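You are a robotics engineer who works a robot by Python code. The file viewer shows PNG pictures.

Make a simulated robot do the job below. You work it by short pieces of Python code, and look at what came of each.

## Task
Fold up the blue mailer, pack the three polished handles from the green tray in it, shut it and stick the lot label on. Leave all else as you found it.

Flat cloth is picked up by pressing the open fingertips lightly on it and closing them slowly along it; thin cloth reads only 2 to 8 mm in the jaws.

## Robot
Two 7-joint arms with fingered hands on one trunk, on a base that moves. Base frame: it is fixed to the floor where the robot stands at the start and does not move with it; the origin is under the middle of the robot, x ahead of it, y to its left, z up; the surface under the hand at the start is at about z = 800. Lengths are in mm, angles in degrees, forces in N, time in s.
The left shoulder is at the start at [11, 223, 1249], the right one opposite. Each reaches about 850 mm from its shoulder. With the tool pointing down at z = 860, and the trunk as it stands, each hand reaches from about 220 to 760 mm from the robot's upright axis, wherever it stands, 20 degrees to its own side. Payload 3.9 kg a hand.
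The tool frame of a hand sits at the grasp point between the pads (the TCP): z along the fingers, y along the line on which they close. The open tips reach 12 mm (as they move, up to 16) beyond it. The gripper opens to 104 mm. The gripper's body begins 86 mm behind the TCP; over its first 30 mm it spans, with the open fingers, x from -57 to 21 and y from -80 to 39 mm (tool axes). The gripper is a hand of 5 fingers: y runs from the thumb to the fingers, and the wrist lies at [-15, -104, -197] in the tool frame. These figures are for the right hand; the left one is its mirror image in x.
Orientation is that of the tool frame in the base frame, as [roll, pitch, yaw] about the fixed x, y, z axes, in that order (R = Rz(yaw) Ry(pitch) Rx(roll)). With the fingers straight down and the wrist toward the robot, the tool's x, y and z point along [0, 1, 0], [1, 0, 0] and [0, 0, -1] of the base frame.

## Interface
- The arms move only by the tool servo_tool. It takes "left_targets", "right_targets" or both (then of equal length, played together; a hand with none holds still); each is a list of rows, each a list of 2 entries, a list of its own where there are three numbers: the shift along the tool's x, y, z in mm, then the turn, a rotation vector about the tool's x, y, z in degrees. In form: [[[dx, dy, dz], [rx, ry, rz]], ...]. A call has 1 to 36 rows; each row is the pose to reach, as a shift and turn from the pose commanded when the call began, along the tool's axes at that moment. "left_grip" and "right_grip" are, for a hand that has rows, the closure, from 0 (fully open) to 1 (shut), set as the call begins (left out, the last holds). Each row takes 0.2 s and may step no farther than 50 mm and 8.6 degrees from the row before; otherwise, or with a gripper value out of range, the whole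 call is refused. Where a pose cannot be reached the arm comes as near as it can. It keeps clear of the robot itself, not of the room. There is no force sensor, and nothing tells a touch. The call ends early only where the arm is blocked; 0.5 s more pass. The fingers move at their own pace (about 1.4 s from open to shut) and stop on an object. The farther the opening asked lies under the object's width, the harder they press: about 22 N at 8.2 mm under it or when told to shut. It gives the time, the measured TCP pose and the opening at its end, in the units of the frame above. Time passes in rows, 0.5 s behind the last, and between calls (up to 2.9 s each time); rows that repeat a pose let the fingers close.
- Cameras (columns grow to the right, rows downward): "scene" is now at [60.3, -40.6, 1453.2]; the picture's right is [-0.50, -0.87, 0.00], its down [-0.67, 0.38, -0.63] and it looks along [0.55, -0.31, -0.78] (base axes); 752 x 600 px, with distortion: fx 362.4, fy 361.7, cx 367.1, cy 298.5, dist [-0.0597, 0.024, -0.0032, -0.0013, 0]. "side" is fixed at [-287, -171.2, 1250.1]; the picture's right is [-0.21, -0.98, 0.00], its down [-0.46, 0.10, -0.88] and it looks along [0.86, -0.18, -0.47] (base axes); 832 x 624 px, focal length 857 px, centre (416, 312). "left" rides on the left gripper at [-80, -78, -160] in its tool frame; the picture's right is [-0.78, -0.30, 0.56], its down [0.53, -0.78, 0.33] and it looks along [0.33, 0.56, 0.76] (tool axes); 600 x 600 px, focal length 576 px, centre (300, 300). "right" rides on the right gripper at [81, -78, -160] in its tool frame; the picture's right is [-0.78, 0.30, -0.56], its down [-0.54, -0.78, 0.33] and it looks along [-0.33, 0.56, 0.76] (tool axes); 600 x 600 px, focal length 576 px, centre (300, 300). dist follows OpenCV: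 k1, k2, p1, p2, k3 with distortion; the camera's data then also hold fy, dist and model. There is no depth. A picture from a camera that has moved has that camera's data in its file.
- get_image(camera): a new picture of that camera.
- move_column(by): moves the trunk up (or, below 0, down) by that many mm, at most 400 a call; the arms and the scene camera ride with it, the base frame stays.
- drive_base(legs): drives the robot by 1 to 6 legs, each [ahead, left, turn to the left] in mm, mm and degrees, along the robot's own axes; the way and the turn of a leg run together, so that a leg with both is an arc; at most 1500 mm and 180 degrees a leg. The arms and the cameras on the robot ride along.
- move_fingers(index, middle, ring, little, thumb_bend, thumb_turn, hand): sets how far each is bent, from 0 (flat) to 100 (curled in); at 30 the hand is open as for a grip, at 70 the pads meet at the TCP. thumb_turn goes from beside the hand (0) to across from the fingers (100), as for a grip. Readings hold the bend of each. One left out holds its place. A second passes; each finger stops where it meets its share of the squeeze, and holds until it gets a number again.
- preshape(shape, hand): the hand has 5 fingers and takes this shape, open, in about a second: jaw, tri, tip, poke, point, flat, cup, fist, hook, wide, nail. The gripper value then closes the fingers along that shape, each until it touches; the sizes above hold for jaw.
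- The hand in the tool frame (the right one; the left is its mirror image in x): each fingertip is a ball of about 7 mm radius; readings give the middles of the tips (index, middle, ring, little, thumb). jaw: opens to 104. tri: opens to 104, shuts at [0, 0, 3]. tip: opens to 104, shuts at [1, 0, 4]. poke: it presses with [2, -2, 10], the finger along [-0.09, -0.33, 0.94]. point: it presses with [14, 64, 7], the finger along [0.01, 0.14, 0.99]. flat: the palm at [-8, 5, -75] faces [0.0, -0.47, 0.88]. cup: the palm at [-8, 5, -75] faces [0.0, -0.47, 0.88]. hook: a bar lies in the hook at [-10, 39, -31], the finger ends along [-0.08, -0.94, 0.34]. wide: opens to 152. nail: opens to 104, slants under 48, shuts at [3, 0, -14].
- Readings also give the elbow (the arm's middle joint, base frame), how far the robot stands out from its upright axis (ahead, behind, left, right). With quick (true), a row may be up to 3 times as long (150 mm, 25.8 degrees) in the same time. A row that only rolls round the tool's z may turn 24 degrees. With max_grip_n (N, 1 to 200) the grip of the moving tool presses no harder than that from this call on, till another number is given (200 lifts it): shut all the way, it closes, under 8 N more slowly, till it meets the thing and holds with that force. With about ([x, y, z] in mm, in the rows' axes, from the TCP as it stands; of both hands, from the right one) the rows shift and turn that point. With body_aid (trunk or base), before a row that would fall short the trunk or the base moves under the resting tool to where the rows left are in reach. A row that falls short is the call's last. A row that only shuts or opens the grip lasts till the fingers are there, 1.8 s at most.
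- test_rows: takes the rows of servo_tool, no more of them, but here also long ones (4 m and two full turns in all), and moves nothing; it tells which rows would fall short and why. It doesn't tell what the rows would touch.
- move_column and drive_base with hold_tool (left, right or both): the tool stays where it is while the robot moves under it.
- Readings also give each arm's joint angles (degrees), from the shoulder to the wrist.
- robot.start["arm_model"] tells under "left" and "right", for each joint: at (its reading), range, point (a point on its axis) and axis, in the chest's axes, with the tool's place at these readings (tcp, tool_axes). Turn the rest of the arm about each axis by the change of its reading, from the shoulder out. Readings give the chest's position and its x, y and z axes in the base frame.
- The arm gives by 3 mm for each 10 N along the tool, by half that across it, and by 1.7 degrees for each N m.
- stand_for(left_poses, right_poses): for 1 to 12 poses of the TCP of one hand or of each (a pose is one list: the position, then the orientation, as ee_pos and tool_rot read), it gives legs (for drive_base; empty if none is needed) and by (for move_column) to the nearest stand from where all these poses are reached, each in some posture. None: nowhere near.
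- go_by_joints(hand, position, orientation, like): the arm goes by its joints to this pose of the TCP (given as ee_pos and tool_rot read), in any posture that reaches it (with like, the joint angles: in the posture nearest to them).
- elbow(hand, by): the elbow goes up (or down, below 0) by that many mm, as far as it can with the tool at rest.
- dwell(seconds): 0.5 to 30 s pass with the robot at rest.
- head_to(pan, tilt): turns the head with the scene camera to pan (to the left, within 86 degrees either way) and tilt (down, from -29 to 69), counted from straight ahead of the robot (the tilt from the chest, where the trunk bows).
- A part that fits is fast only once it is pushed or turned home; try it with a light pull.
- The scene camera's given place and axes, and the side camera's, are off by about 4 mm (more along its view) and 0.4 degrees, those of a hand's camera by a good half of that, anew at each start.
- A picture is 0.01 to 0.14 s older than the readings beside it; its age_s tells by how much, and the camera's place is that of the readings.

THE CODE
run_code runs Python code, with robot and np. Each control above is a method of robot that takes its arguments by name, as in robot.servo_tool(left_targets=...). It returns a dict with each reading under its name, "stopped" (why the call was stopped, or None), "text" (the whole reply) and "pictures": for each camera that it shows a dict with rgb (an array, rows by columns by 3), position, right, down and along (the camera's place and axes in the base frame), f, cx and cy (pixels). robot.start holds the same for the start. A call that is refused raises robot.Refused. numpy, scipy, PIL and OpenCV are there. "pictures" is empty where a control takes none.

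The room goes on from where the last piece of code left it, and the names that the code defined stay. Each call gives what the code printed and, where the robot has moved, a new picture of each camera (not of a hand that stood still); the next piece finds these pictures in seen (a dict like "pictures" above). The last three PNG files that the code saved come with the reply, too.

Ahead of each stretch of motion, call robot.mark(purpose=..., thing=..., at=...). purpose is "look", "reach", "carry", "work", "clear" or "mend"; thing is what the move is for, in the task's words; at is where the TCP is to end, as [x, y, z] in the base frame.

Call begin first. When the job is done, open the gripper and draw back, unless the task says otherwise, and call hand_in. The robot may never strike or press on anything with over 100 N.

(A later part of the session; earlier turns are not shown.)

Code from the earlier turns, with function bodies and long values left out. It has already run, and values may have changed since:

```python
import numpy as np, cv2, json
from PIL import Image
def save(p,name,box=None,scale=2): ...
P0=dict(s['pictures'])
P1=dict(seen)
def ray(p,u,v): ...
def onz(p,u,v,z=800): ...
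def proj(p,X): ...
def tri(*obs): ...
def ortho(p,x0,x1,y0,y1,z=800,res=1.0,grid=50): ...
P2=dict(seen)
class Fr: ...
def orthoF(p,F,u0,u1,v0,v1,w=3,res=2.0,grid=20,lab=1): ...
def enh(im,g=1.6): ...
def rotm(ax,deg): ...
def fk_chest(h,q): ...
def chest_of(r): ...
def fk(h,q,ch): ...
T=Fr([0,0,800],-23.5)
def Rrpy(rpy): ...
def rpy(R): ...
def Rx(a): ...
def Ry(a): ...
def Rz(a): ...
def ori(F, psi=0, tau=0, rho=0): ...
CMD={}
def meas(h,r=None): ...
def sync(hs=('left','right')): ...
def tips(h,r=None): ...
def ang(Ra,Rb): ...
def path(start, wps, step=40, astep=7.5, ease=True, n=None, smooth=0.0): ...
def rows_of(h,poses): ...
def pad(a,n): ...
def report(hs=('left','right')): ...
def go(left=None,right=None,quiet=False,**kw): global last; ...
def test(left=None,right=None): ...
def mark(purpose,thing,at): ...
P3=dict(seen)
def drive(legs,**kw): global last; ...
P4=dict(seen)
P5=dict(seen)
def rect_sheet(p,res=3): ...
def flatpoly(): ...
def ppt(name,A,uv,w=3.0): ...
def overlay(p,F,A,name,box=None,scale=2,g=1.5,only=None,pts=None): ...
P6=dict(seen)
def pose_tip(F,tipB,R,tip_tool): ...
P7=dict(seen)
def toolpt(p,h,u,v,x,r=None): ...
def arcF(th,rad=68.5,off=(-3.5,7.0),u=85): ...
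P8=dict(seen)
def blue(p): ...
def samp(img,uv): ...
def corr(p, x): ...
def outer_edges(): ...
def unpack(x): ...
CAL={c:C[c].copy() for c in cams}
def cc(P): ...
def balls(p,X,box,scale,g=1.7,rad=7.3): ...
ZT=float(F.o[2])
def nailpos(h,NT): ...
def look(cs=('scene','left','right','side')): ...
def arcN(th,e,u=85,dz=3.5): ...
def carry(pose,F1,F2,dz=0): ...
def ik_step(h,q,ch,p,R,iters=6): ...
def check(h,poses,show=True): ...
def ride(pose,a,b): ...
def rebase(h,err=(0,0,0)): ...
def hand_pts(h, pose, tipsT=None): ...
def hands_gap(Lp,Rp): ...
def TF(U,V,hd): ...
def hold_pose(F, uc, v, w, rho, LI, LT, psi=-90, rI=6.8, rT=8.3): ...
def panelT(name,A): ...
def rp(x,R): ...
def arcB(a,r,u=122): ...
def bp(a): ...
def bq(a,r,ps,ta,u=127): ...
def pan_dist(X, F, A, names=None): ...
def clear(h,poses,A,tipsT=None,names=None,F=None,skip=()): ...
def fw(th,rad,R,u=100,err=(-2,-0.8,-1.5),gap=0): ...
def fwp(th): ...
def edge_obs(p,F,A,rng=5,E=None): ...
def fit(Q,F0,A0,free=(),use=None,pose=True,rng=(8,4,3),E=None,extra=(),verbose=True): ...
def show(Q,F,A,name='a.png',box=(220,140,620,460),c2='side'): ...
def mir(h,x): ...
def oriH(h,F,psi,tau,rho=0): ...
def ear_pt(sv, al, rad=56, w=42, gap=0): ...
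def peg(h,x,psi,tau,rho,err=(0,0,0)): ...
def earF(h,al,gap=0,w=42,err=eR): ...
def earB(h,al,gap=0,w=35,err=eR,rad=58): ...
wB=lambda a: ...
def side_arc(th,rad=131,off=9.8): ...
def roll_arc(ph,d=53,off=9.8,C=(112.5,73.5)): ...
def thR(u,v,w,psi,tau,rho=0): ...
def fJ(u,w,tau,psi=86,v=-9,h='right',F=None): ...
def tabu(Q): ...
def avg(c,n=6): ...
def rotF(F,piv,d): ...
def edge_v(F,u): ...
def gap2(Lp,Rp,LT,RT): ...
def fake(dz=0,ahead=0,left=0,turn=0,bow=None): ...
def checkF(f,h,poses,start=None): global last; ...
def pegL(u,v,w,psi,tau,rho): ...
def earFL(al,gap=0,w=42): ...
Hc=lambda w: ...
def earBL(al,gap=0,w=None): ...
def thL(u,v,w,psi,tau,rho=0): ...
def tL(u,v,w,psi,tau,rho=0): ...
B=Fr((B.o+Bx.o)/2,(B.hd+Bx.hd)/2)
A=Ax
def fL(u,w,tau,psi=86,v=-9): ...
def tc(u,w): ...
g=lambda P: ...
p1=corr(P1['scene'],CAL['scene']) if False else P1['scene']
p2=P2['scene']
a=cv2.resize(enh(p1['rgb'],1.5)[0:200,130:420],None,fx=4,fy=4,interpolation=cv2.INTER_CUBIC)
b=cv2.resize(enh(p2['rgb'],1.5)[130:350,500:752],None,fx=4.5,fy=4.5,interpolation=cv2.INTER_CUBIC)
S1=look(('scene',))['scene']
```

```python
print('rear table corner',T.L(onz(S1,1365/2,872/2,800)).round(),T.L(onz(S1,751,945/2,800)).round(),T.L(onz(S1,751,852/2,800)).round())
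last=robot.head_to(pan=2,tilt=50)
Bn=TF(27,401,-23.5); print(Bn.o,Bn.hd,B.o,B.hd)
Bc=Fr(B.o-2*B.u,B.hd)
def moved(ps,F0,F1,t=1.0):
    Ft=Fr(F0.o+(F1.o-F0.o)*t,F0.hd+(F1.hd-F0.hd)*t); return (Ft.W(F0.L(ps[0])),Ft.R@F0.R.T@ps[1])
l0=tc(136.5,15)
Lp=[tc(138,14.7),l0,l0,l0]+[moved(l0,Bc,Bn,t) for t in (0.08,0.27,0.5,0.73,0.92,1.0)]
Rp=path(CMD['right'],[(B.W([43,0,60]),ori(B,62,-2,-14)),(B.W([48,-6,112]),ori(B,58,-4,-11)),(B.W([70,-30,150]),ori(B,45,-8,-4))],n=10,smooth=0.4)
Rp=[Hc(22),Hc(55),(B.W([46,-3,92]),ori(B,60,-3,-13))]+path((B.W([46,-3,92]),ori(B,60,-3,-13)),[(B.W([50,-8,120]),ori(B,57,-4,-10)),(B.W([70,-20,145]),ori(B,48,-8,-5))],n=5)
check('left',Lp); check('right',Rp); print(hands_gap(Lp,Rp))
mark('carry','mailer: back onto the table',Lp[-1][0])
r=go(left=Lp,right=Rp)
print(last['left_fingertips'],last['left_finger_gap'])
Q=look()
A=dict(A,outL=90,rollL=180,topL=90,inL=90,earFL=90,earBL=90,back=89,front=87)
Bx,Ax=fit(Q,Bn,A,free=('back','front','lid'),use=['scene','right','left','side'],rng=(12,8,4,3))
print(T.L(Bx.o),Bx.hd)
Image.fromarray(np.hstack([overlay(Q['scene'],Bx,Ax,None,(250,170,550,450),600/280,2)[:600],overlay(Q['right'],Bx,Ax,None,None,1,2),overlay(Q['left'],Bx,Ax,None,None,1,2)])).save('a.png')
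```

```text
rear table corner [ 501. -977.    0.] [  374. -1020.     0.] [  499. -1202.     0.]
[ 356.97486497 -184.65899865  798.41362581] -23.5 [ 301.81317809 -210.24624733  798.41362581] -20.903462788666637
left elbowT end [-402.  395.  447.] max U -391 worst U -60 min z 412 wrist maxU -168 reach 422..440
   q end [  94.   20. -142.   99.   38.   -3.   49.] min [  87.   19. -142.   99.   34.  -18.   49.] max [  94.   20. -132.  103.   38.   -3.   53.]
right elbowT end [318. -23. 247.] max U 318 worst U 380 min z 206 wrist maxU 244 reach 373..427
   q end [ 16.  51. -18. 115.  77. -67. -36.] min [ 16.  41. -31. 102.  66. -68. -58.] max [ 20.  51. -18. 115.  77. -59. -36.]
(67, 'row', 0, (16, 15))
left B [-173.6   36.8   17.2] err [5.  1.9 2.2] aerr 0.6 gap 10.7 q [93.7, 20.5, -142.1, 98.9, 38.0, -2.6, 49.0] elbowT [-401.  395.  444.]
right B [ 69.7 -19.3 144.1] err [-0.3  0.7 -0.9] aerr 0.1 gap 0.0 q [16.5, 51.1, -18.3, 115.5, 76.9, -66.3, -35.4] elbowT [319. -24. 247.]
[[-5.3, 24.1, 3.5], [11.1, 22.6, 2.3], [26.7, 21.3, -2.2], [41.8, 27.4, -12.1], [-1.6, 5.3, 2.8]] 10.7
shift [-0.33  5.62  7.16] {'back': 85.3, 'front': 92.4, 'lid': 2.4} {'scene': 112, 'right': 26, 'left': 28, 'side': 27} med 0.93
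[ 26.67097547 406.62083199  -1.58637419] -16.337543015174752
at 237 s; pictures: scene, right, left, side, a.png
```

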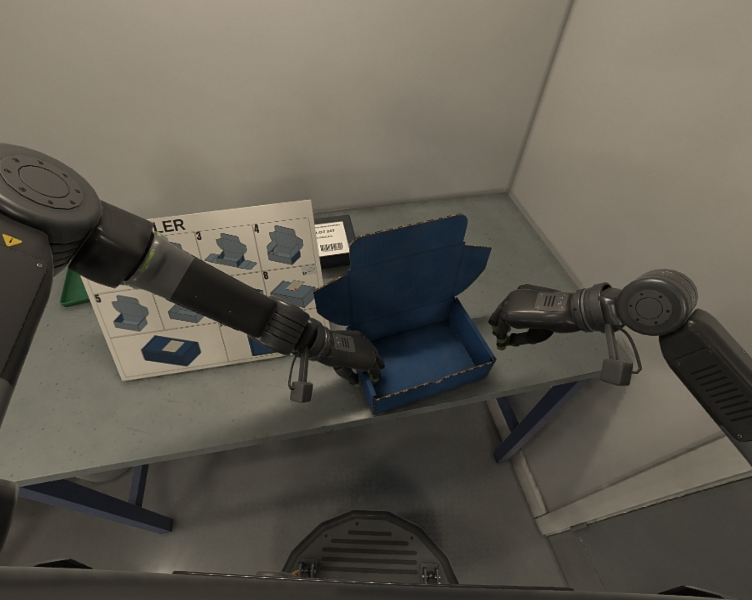

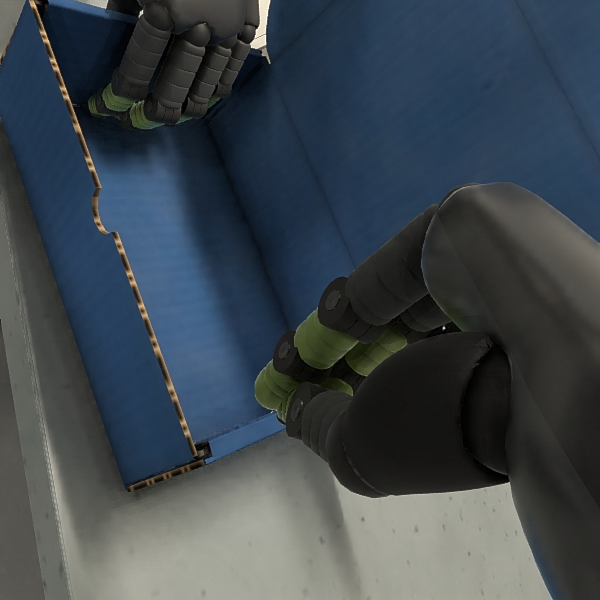

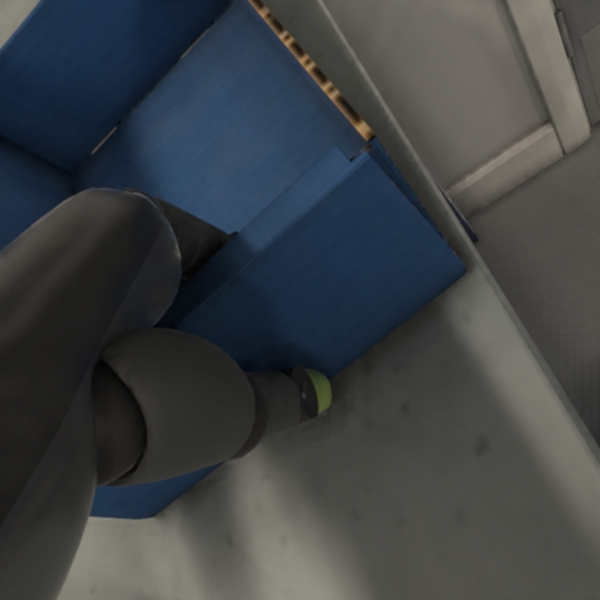

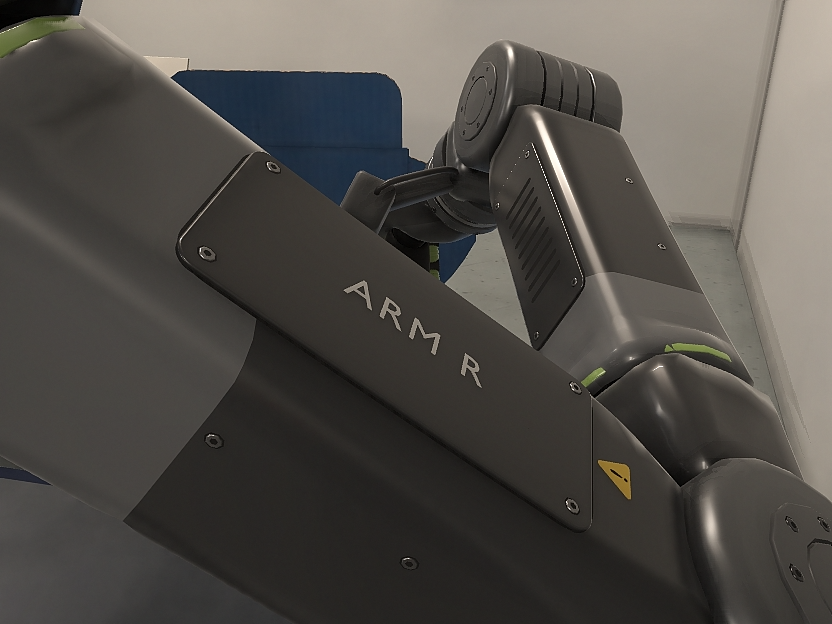

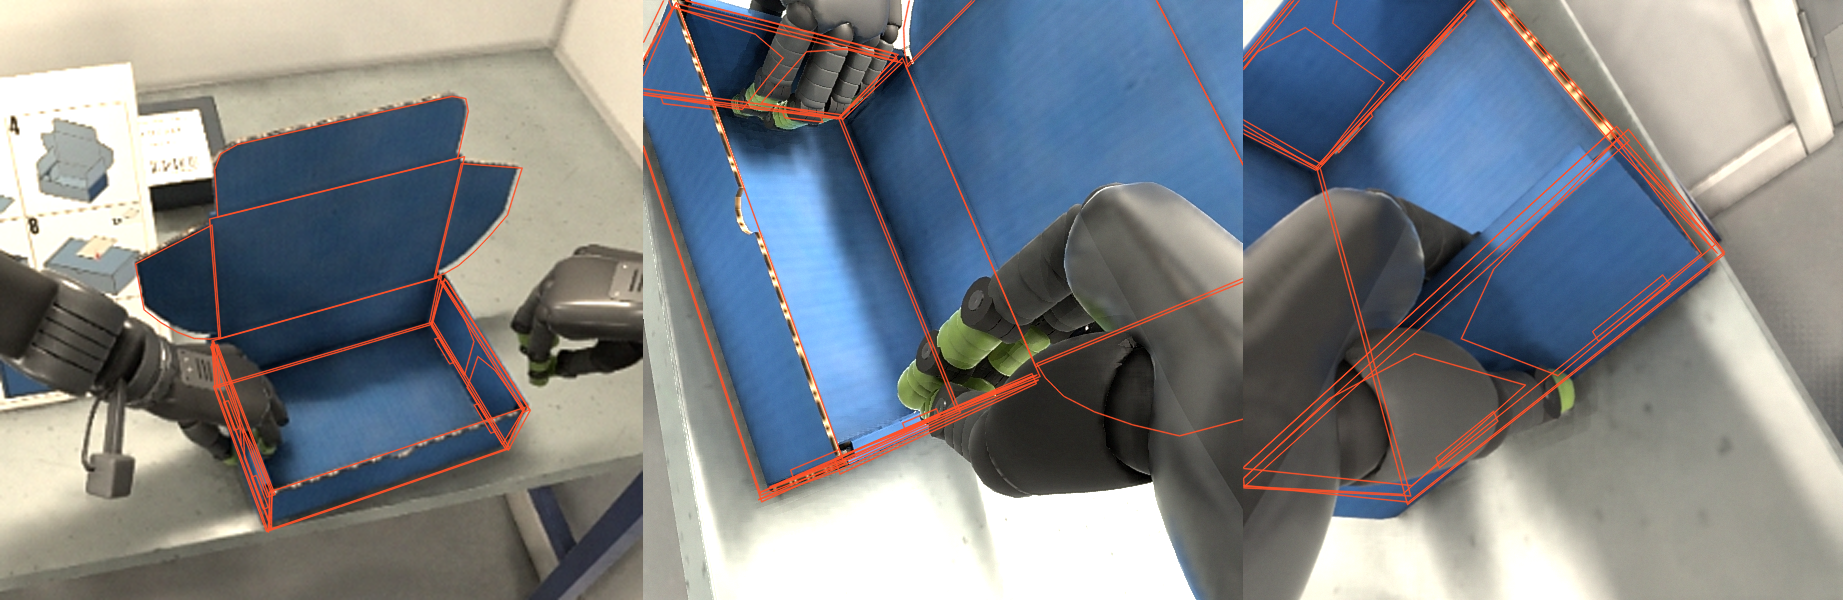

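```python
B=Bx; A=dict(Ax)
S=avg('scene',4)
save(enh(S['rgb'],2),'a.png',(0,170,250,400),4.5)
for uv in [(61,303),(64,307),(86,303),(70,266),(122,380),(0,484),(18,483)]:
    print(uv,T.L(onz(S,*uv,ZT)).round(),T.L(onz(S,*uv,ZT+30)).round())
print(T.L(S['position']))
```

```text
(61, 303) [-751.  732.   -2.] [-723.  702.   28.]
(64, 307) [-740.  718.   -2.] [-712.  688.   28.]
(86, 303) [-691.  720.   -2.] [-665.  690.   28.]
(70, 266) [-769.  863.   -2.] [-740.  826.   28.]
(122, 380) [-560.  490.   -2.] [-541.  470.   28.]
(0, 484) [-720.  325.   -2.] [-694.  313.   28.]
(18, 483) [-692.  320.   -2.] [-667.  309.   28.]
[-143.6683929    69.63126377  647.55669622]
at 237 s; pictures: a.png
```

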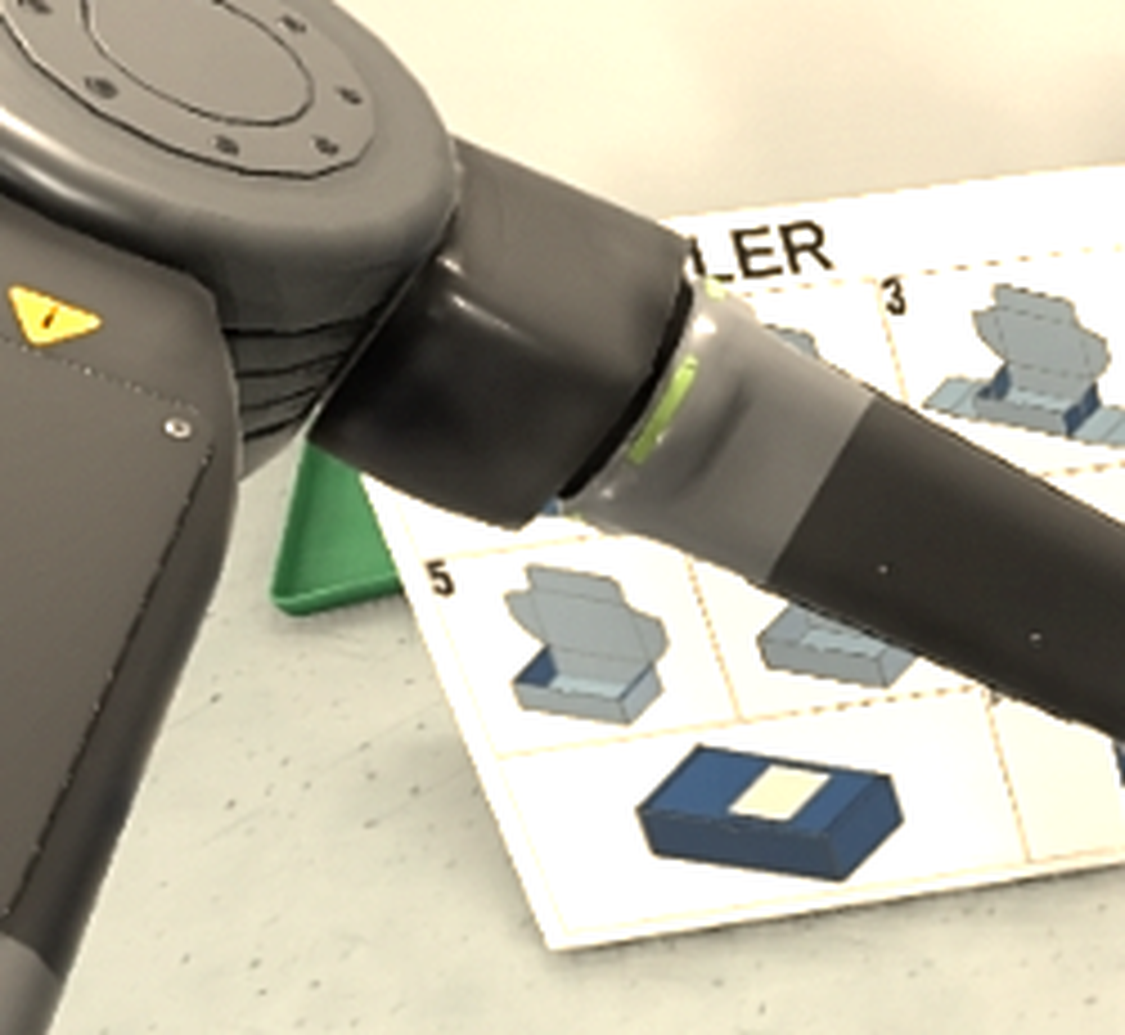

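```python
Bn=TF(27,402,-24.0); l0=CMD['left']
Lp=[moved(l0,B,Bn,t) for t in (0.2,0.55,0.88,1.0)]
mark('carry','mailer: square it with the table edge',Lp[-1][0])
r=go(left=Lp)
Q=look(('scene','right'))
Bx,Ax=fit(Q,Bn,dict(A,back=88,front=88,lid=0),free=('back','front','lid'),rng=(12,8,4,3))
print(T.L(Bx.o),Bx.hd, Bx.L(tips('left')).round(1), last['left_fingertips'])
```

```text
left B [-131.8   10.8   16.4] err [ 3.1 -0.3  1.4] aerr 0.0 gap 10.6 q [96.0, 17.0, -146.5, 93.8, 15.6, 7.3, 68.7] elbowT [-379.  399.  460.]
shift [-2.6   1.77  1.84] {'back': 73.9, 'front': 95.1, 'lid': 16.3} {'scene': 103, 'right': 42} med 0.69
[ 24.41535267 403.79425826  -1.58637419] -22.15635666397015 [[-107.6   -9.3   13.1]
 [-105.8    7.6   14.1]
 [-106.7   24.    17.7]
 [ -98.2   37.5   28.4]
 [-124.9   -2.2   13.6]] [[-5.9, 23.5, 3.3], [11.1, 22.6, 2.3], [27.2, 19.1, -1.3], [41.8, 25.4, -12.0], [-1.6, 5.3, 2.8]]
at 239 s; pictures: scene, left, side
```

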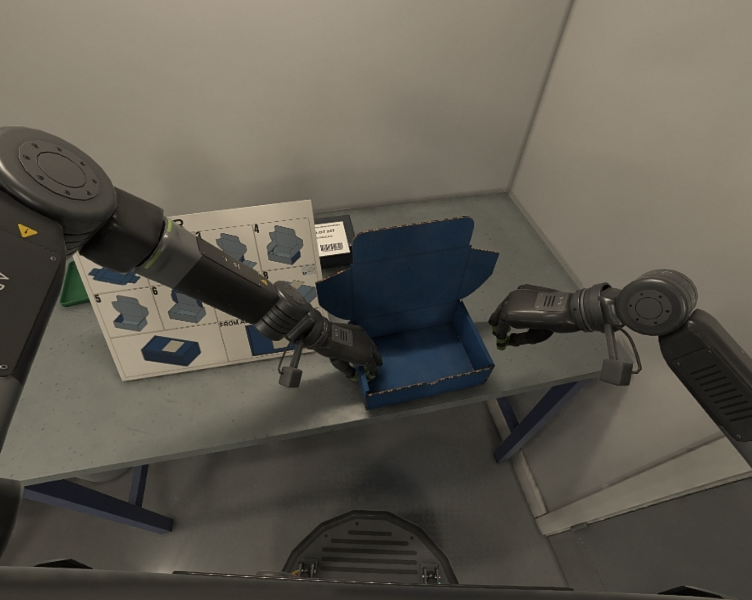

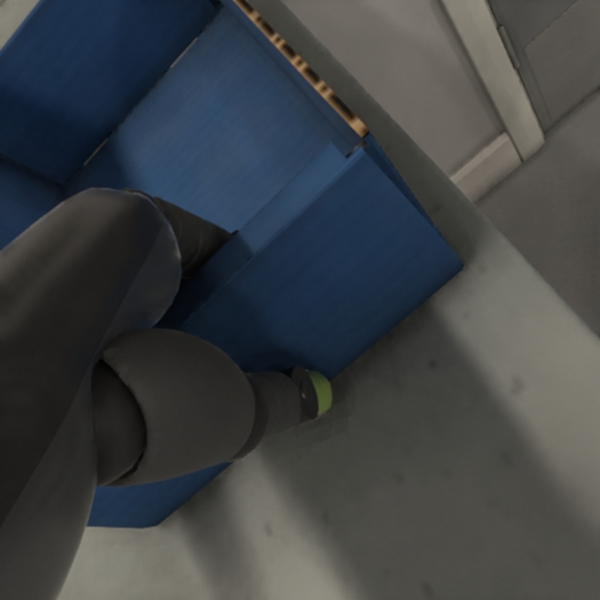

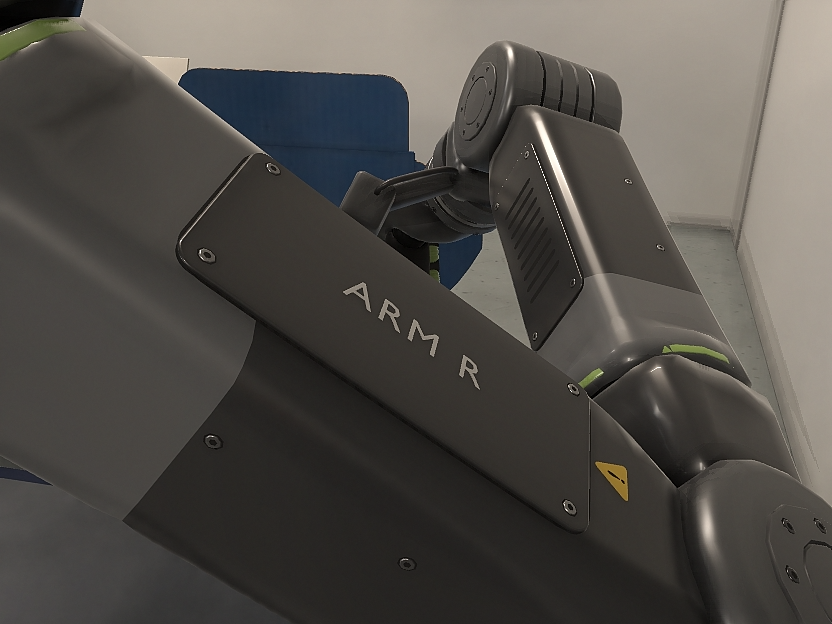

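```python
B=Bx=Fr(Bx.o,Bx.hd)
l0=CMD['left']; p0=B.L(l0[0]); print(p0)
o1=[(l0[0]+B.u*du+[0,0,dw],l0[1]) for du,dw in [(5,0.5),(11,2),(13,10),(13,40),(12,80)]]
o2=path(o1[-1],[(B.W([-135,-25,125]),ori(B,-75,-5,0)),(T.W([-190,330,190]),ori(T,-35,-12,0))],step=42,astep=8,smooth=0.4)
o=check('left',o1+o2); print(o[:,8:].round()); print(clear('left',o1[2:]+o2,dict(A,back=88,lid=0,front=88),[[-6,27,4],[11,27,4],[28,27,0],[43,27,-13],[0,-27,3]]))
t=test(left=o1+o2)
```

```text
[-132.98383111    0.16483073   15.        ]
left elbowT end [-533.  356.  470.] max U -371 worst U -46 min z 458 wrist maxU -197 reach 195..462
   q end [  99.   46. -127.  152.   14.  -75.  103.] min [  96.   15. -149.   93.   14.  -75.   69.] max [ 110.   46. -127.  152.   22.    9.  103.]
[[  96.   16. -147.   94.   16.    7.   69.]
 [  96.   15. -146.   93.   16.    7.   69.]
 [  97.   15. -147.   94.   17.    7.   70.]
 [ 103.   15. -148.   98.   18.    8.   72.]
 [ 110.   15. -149.  102.   19.    9.   74.]
 [ 110.   17. -148.  105.   20.    5.   75.]
 [ 110.   22. -145.  110.   22.   -3.   75.]
 [ 108.   27. -141.  116.   22.  -12.   77.]
 [ 106.   31. -137.  121.   22.  -22.   79.]
 [ 105.   36. -134.  128.   20.  -32.   82.]
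 [ 104.   40. -132.  134.   18.  -41.   86.]
 [ 102.   43. -130.  140.   16.  -51.   91.]
 [ 101.   45. -129.  145.   15.  -61.   96.]
 [ 100.   46. -127.  150.   14.  -71.  101.]
 [  99.   46. -127.  152.   14.  -75.  103.]]
{'inL': (9.7, 0, 19), 'floor': (11.0, 0, 19), 'earFL': (13.2, 0, 19), 'earBL': (15.9, 0, 20), 'outL': (16.2, 0, 19)}
left hand would fall short: row 14, 15 (row 14: joint 4 at its end (1 is at the shoulder); short by 24.0 mm and 8.0 degrees; the last pose is in reach with the trunk moved by -300.0 mm; with body_aid the robot looks for a place from which the rows are in reach)
left fingertips at the last pose, as now bent (base frame): [[386.0, 17.0, 994.0], [400.0, 27.0, 993.0], [411.0, 39.0, 998.0], [426.0, 44.0, 1008.0], [380.0, 36.0, 991.0]]
at 239 s; pictures: scene, side
```

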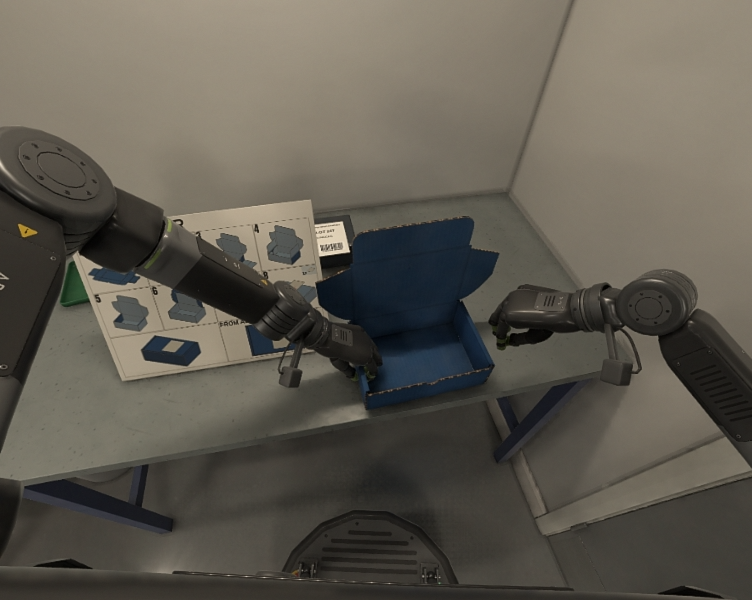

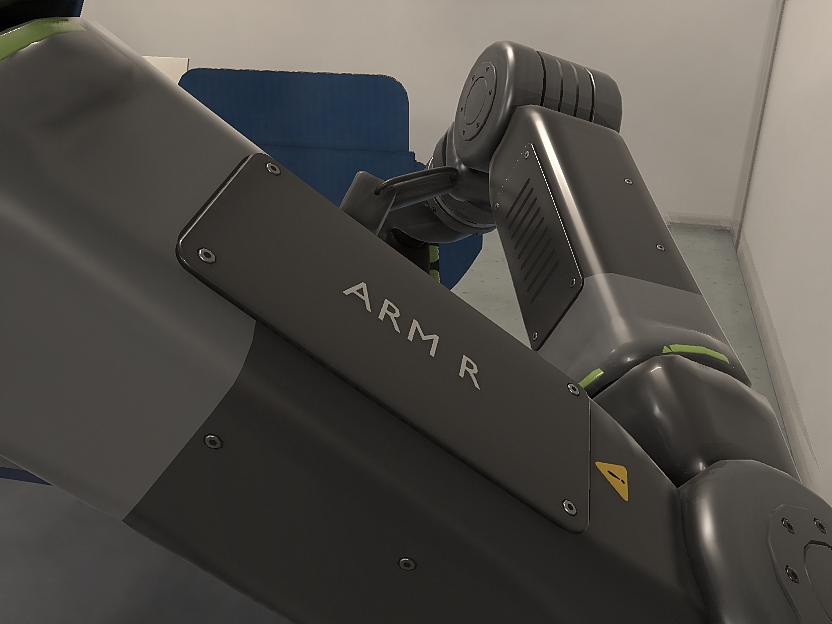

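```python
o2=path(o1[-1],[(B.W([-135,-15,120]),ori(B,-78,-4,0)),(T.W([-135,385,135]),ori(T,-66,-8,0))],step=30,astep=8,smooth=0.4)
o=check('left',o1+o2)
mark('clear','mailer',o2[-1][0])
r=go(left=o1+o2,left_grip=0.62)
Q=look()
Bx,Ax=fit(Q,B,dict(A,back=88,front=88,lid=0),free=('back','front'),use=['scene','right','left'],rng=(12,8,4,3))
print(T.L(Bx.o),Bx.hd)
Image.fromarray(np.hstack([overlay(Q['scene'],Bx,Ax,None,(250,170,550,450),600/280,2)[:600],enh(Q['right']['rgb'],2),overlay(Q['left'],Bx,Ax,None,None,1,2)])).save('a.png')
save(enh(Q['right']['rgb'],3),'b.png',(20,0,300,200),4)
```

```text
left elbowT end [-504.  367.  495.] max U -371 worst U -56 min z 458 wrist maxU -197 reach 325..462
   q end [ 104.   39. -135.  126.   18.  -27.   81.] min [  96.   15. -149.   93.   16.  -27.   69.] max [ 110.   39. -135.  126.   22.    9.   81.]
left B [-158.2  -15.   137.3] err [1.6 0.1 0.7] aerr 0.1 gap 40.5 q [108.1, 35.7, -140.4, 125.1, 9.8, -25.8, 92.7] elbowT [-487.  370.  519.]
shift [ 4.42  3.78 -0.22] {'back': 87.7, 'front': 92.3} {'scene': 87, 'right': 36, 'left': 57} med 1.13
[ 28.74389902 407.67485851  -1.58637419] -22.377814524567686
at 242 s; pictures: scene, left, side, a.png, b.png
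```

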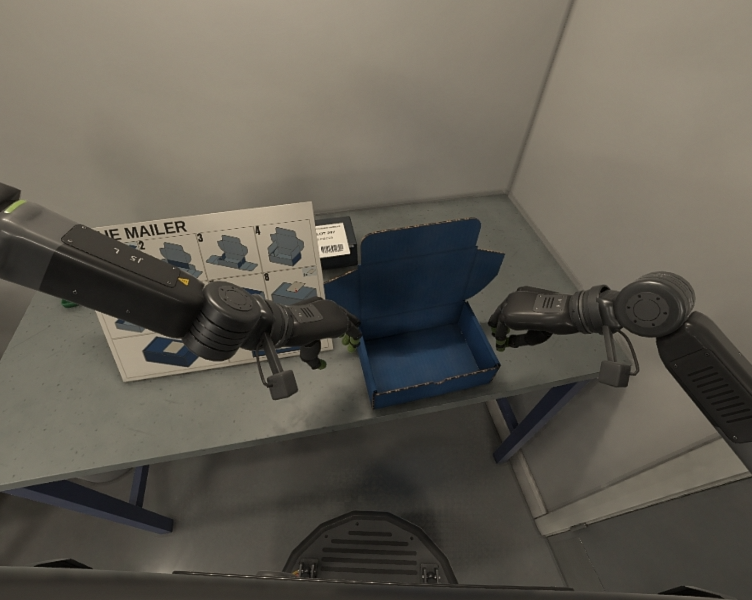

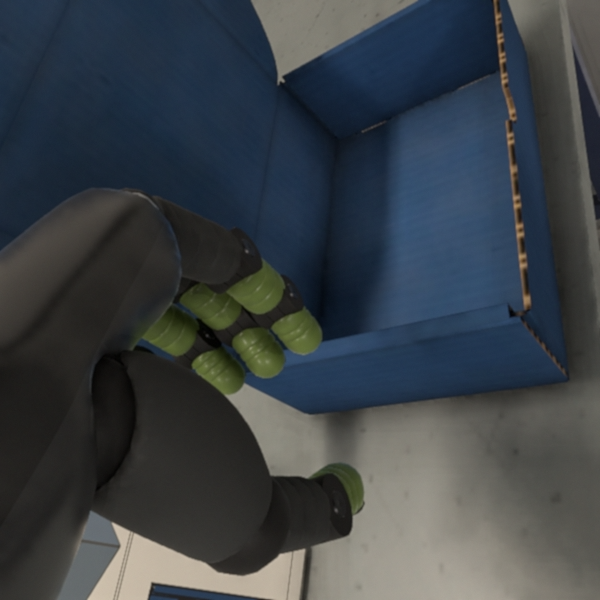

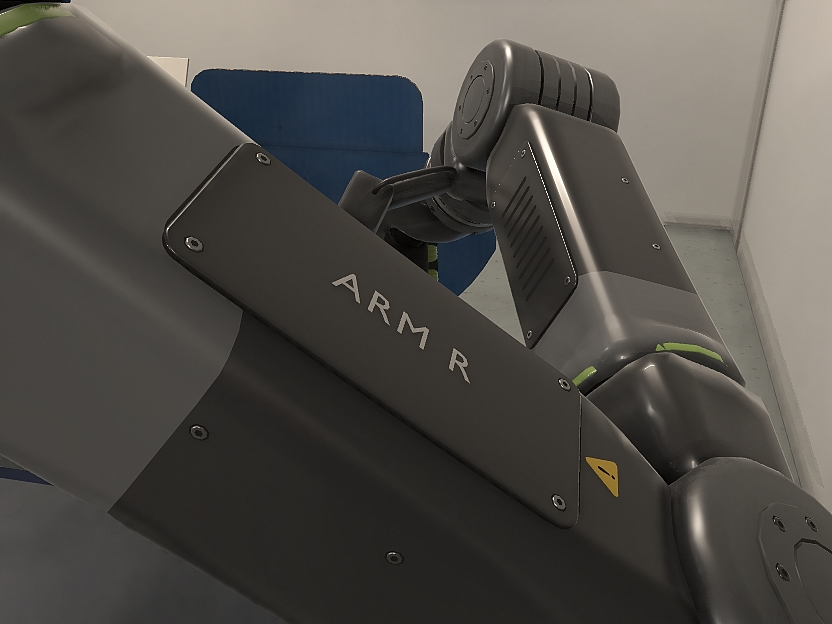

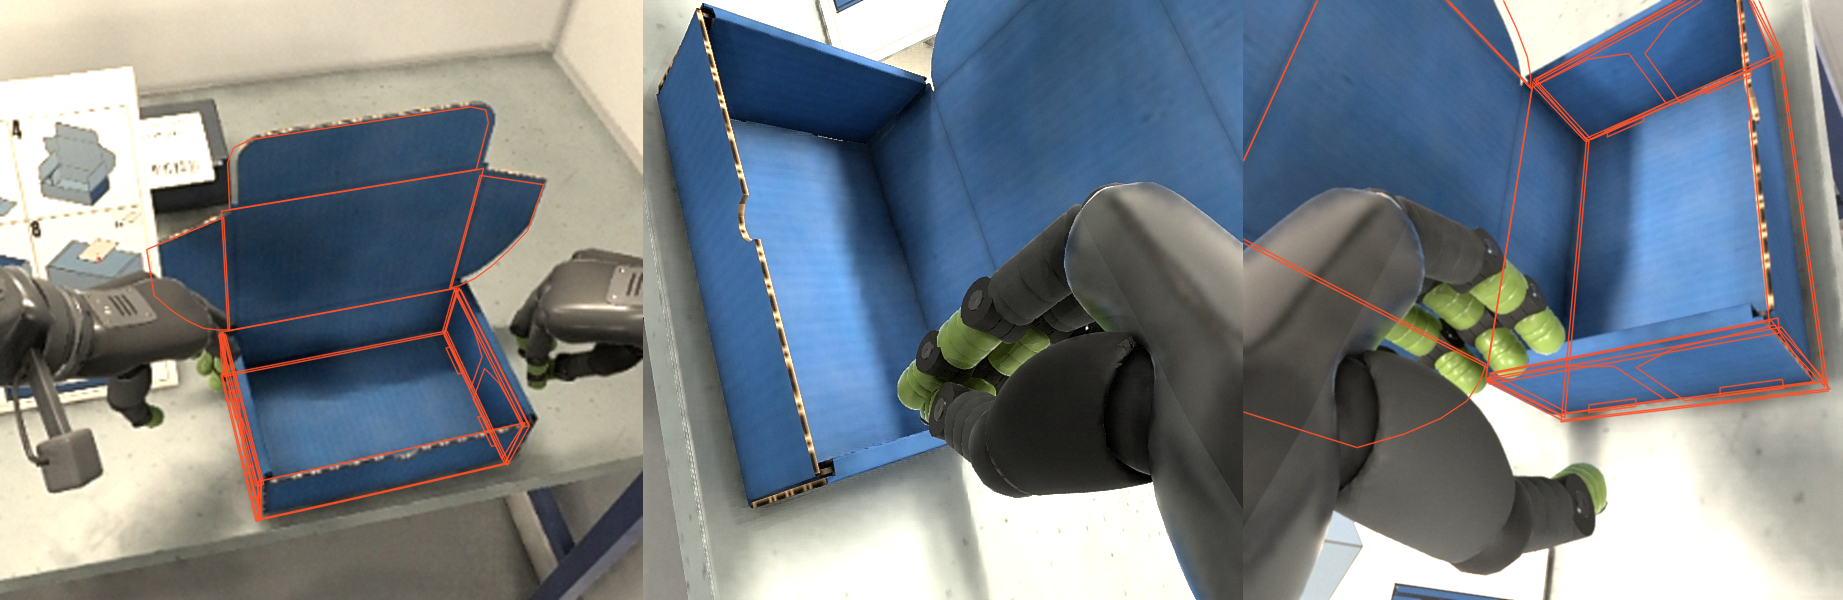

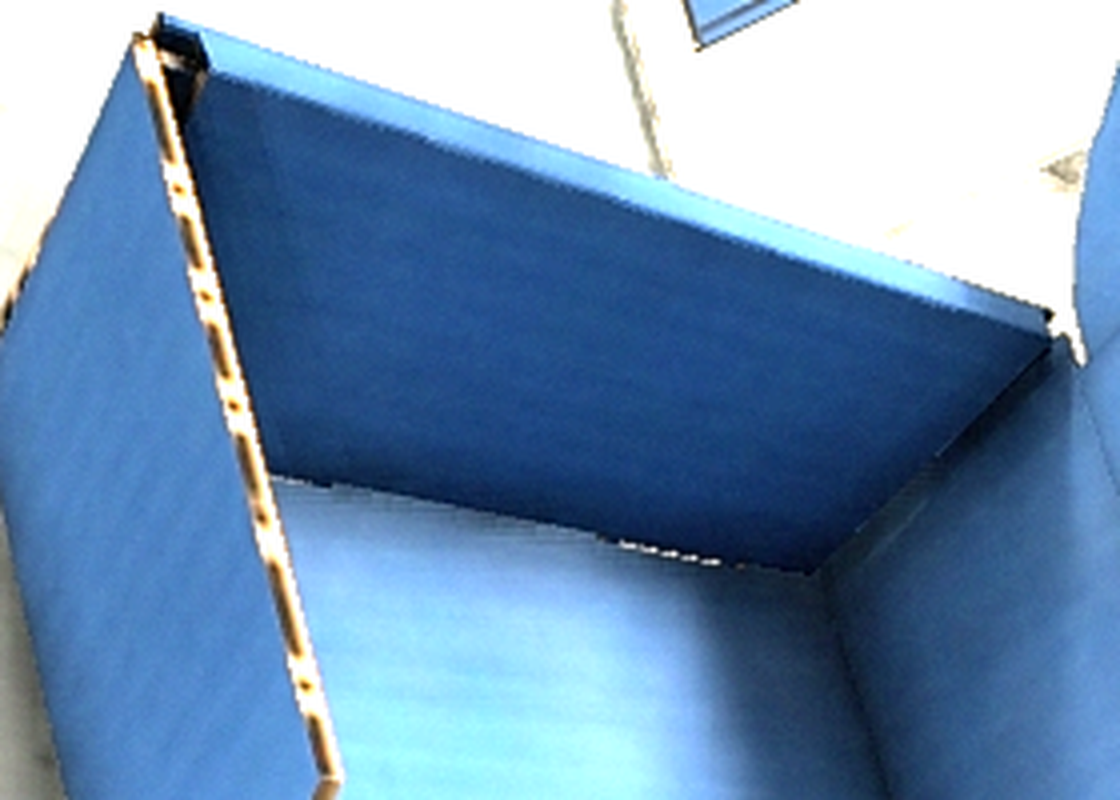

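```python
A=dict(A,back=88,front=89,lid=0)
Bx,Ax=fit(Q,Fr(Bx.o+7*Bx.u,Bx.hd),A,free=('back','front'),use=['scene','right','left'],rng=(8,5,4,3))
print(T.L(Bx.o),Bx.hd); B=Bx; A=Ax
Image.fromarray(np.hstack([overlay(Q['scene'],Bx,Ax,None,(250,170,550,450),600/280,2)[:600],overlay(Q['right'],Bx,Ax,None,None,1,2),overlay(Q['left'],Bx,Ax,None,None,1,2)])).save('a.png')
save(enh(Q['scene']['rgb'],2),'b.png',(0,400,560,600),2.5)
x,y,hd=last['robot x, y, heading']
def inR(X,r=None):
    x,y,hd=(r or last)['robot x, y, heading']; return Rz(-hd)@(np.array(X)-[x,y,0])
for z in (150,250,350):
    print(z,[inR(onz(Q['scene'],*uv,z))[:2].round() for uv in [(358,511),(322,522),(292,550),(283,570),(395,513),(440,548),(457,583)]])
print(last['stands out'],robot.start['stands out'])
print('leg',T.L(onz(Q['scene'],170,531,0)).round(),T.L(onz(Q['scene'],135,508,0)).round(),T.L(onz(Q['scene'],499,462,0)).round())
```

```text
shift [-1.59  0.73  0.09] {'back': 87.8, 'front': 91.8} {'scene': 101, 'right': 49, 'left': 45} med 1.14
[ 34.13983698 408.51457944  -1.58637419] -22.283443770058966
150 [array([264.,  41.]), array([229., 152.]), array([150., 234.]), array([ 99., 253.]), array([263., -77.]), array([ 171., -212.]), array([  86., -254.])]
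250 [array([249.,  38.]), array([216., 141.]), array([144., 216.]), array([ 97., 233.]), array([247., -71.]), array([ 163., -196.]), array([  84., -235.])]
350 [array([234.,  35.]), array([204., 129.]), array([137., 199.]), array([ 94., 214.]), array([232., -65.]), array([ 155., -179.]), array([  82., -215.])]
[461.0, 325.0, 480.0, 552.0] [580.0, 325.0, 358.0, 546.0]
leg [-785.  360. -800.] [-919.  459. -800.] [ 428.  347. -800.]
at 242 s; pictures: a.png, b.png
```

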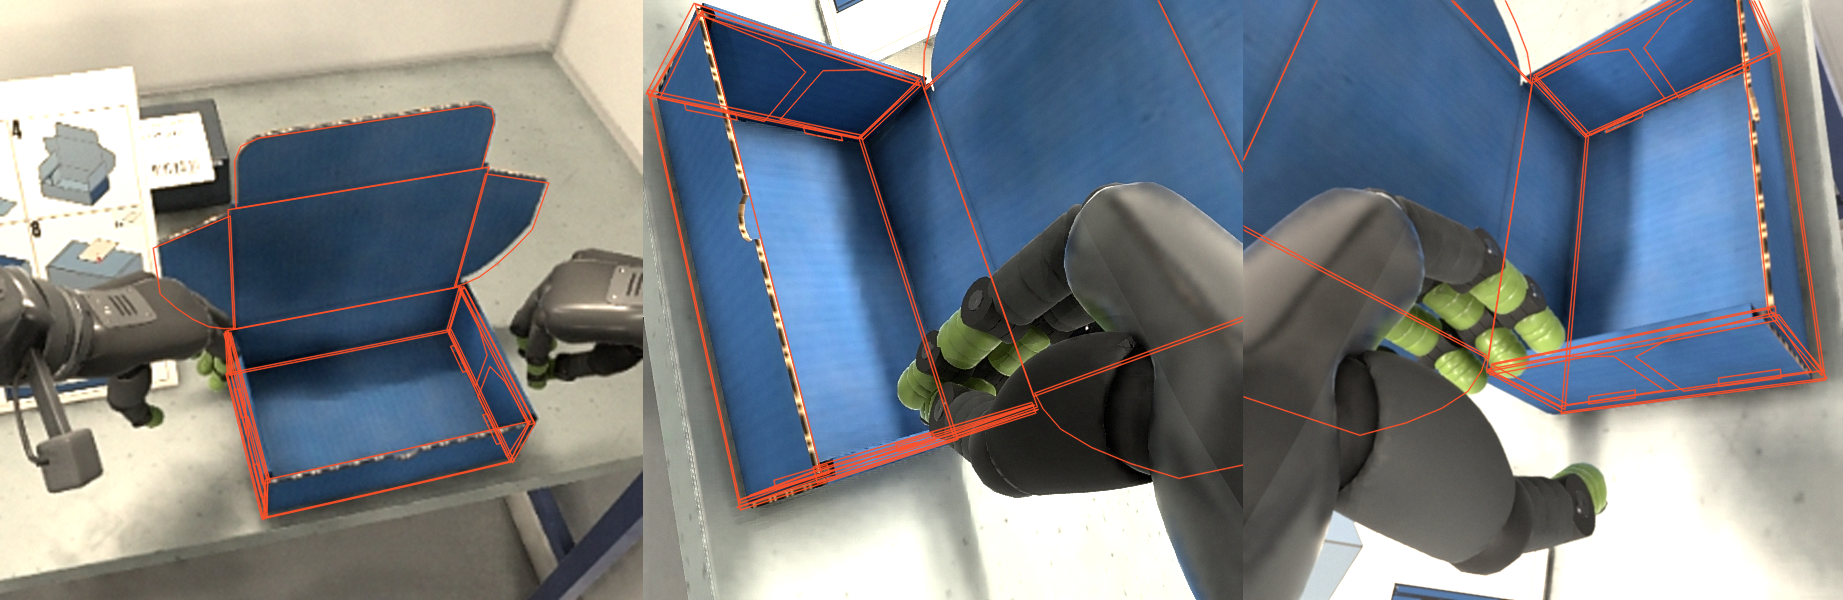

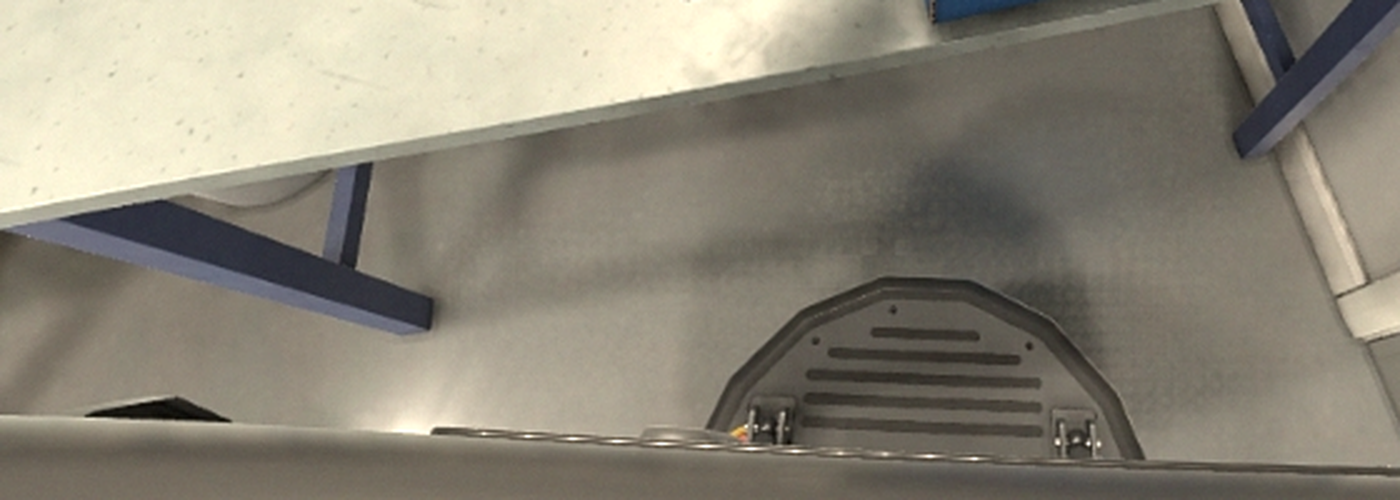

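```python
def leg_to(U,V,hd):
    x,y,h=last['robot x, y, heading']; d=Rz(-h)@(T.W([U,V,0])-[x,y,800]); return [round(float(d[0]),1),round(float(d[1]),1),round(float(hd-h),1)]
a0=list(last['robot x, y, heading']); lg=leg_to(-640,45,a0[2]); print(lg)
C0={h:CMD[h] for h in CMD}
tgt=T.W([-640,45,0]); mark('reach','green tray',ride(CMD['left'],a0,[tgt[0],tgt[1],a0[2]])[0])
drive([lg])
for h in CMD: CMD[h]=ride(C0[h],a0,last['robot x, y, heading'])
report()
Q=look(('scene','left'))
save(enh(Q['scene']['rgb'],1.5),'a.png',None,2)
```

```text
[-77.1, 477.6, 0.0]
drive None [298.8, 581.3, -37.5] T [-652.   42.    0.] [461.0, 325.0, 478.0, 554.0]
left B [-653.3   30.2  138.2] err [8.6 3.5 1.6] aerr 0.2 gap 40.5 q [108.1, 35.5, -140.4, 124.9, 9.8, -25.7, 92.7] elbowT [-975.  411.  518.]
right B [-377.1  -16.6  142.5] err [ 7.6  4.7 -2.5] aerr 0.1 gap 0.0 q [15.9, 50.3, -17.8, 115.2, 76.4, -66.6, -36.0] elbowT [-171.   17.  249.]
at 245 s; pictures: scene, right, left, side, a.png
```

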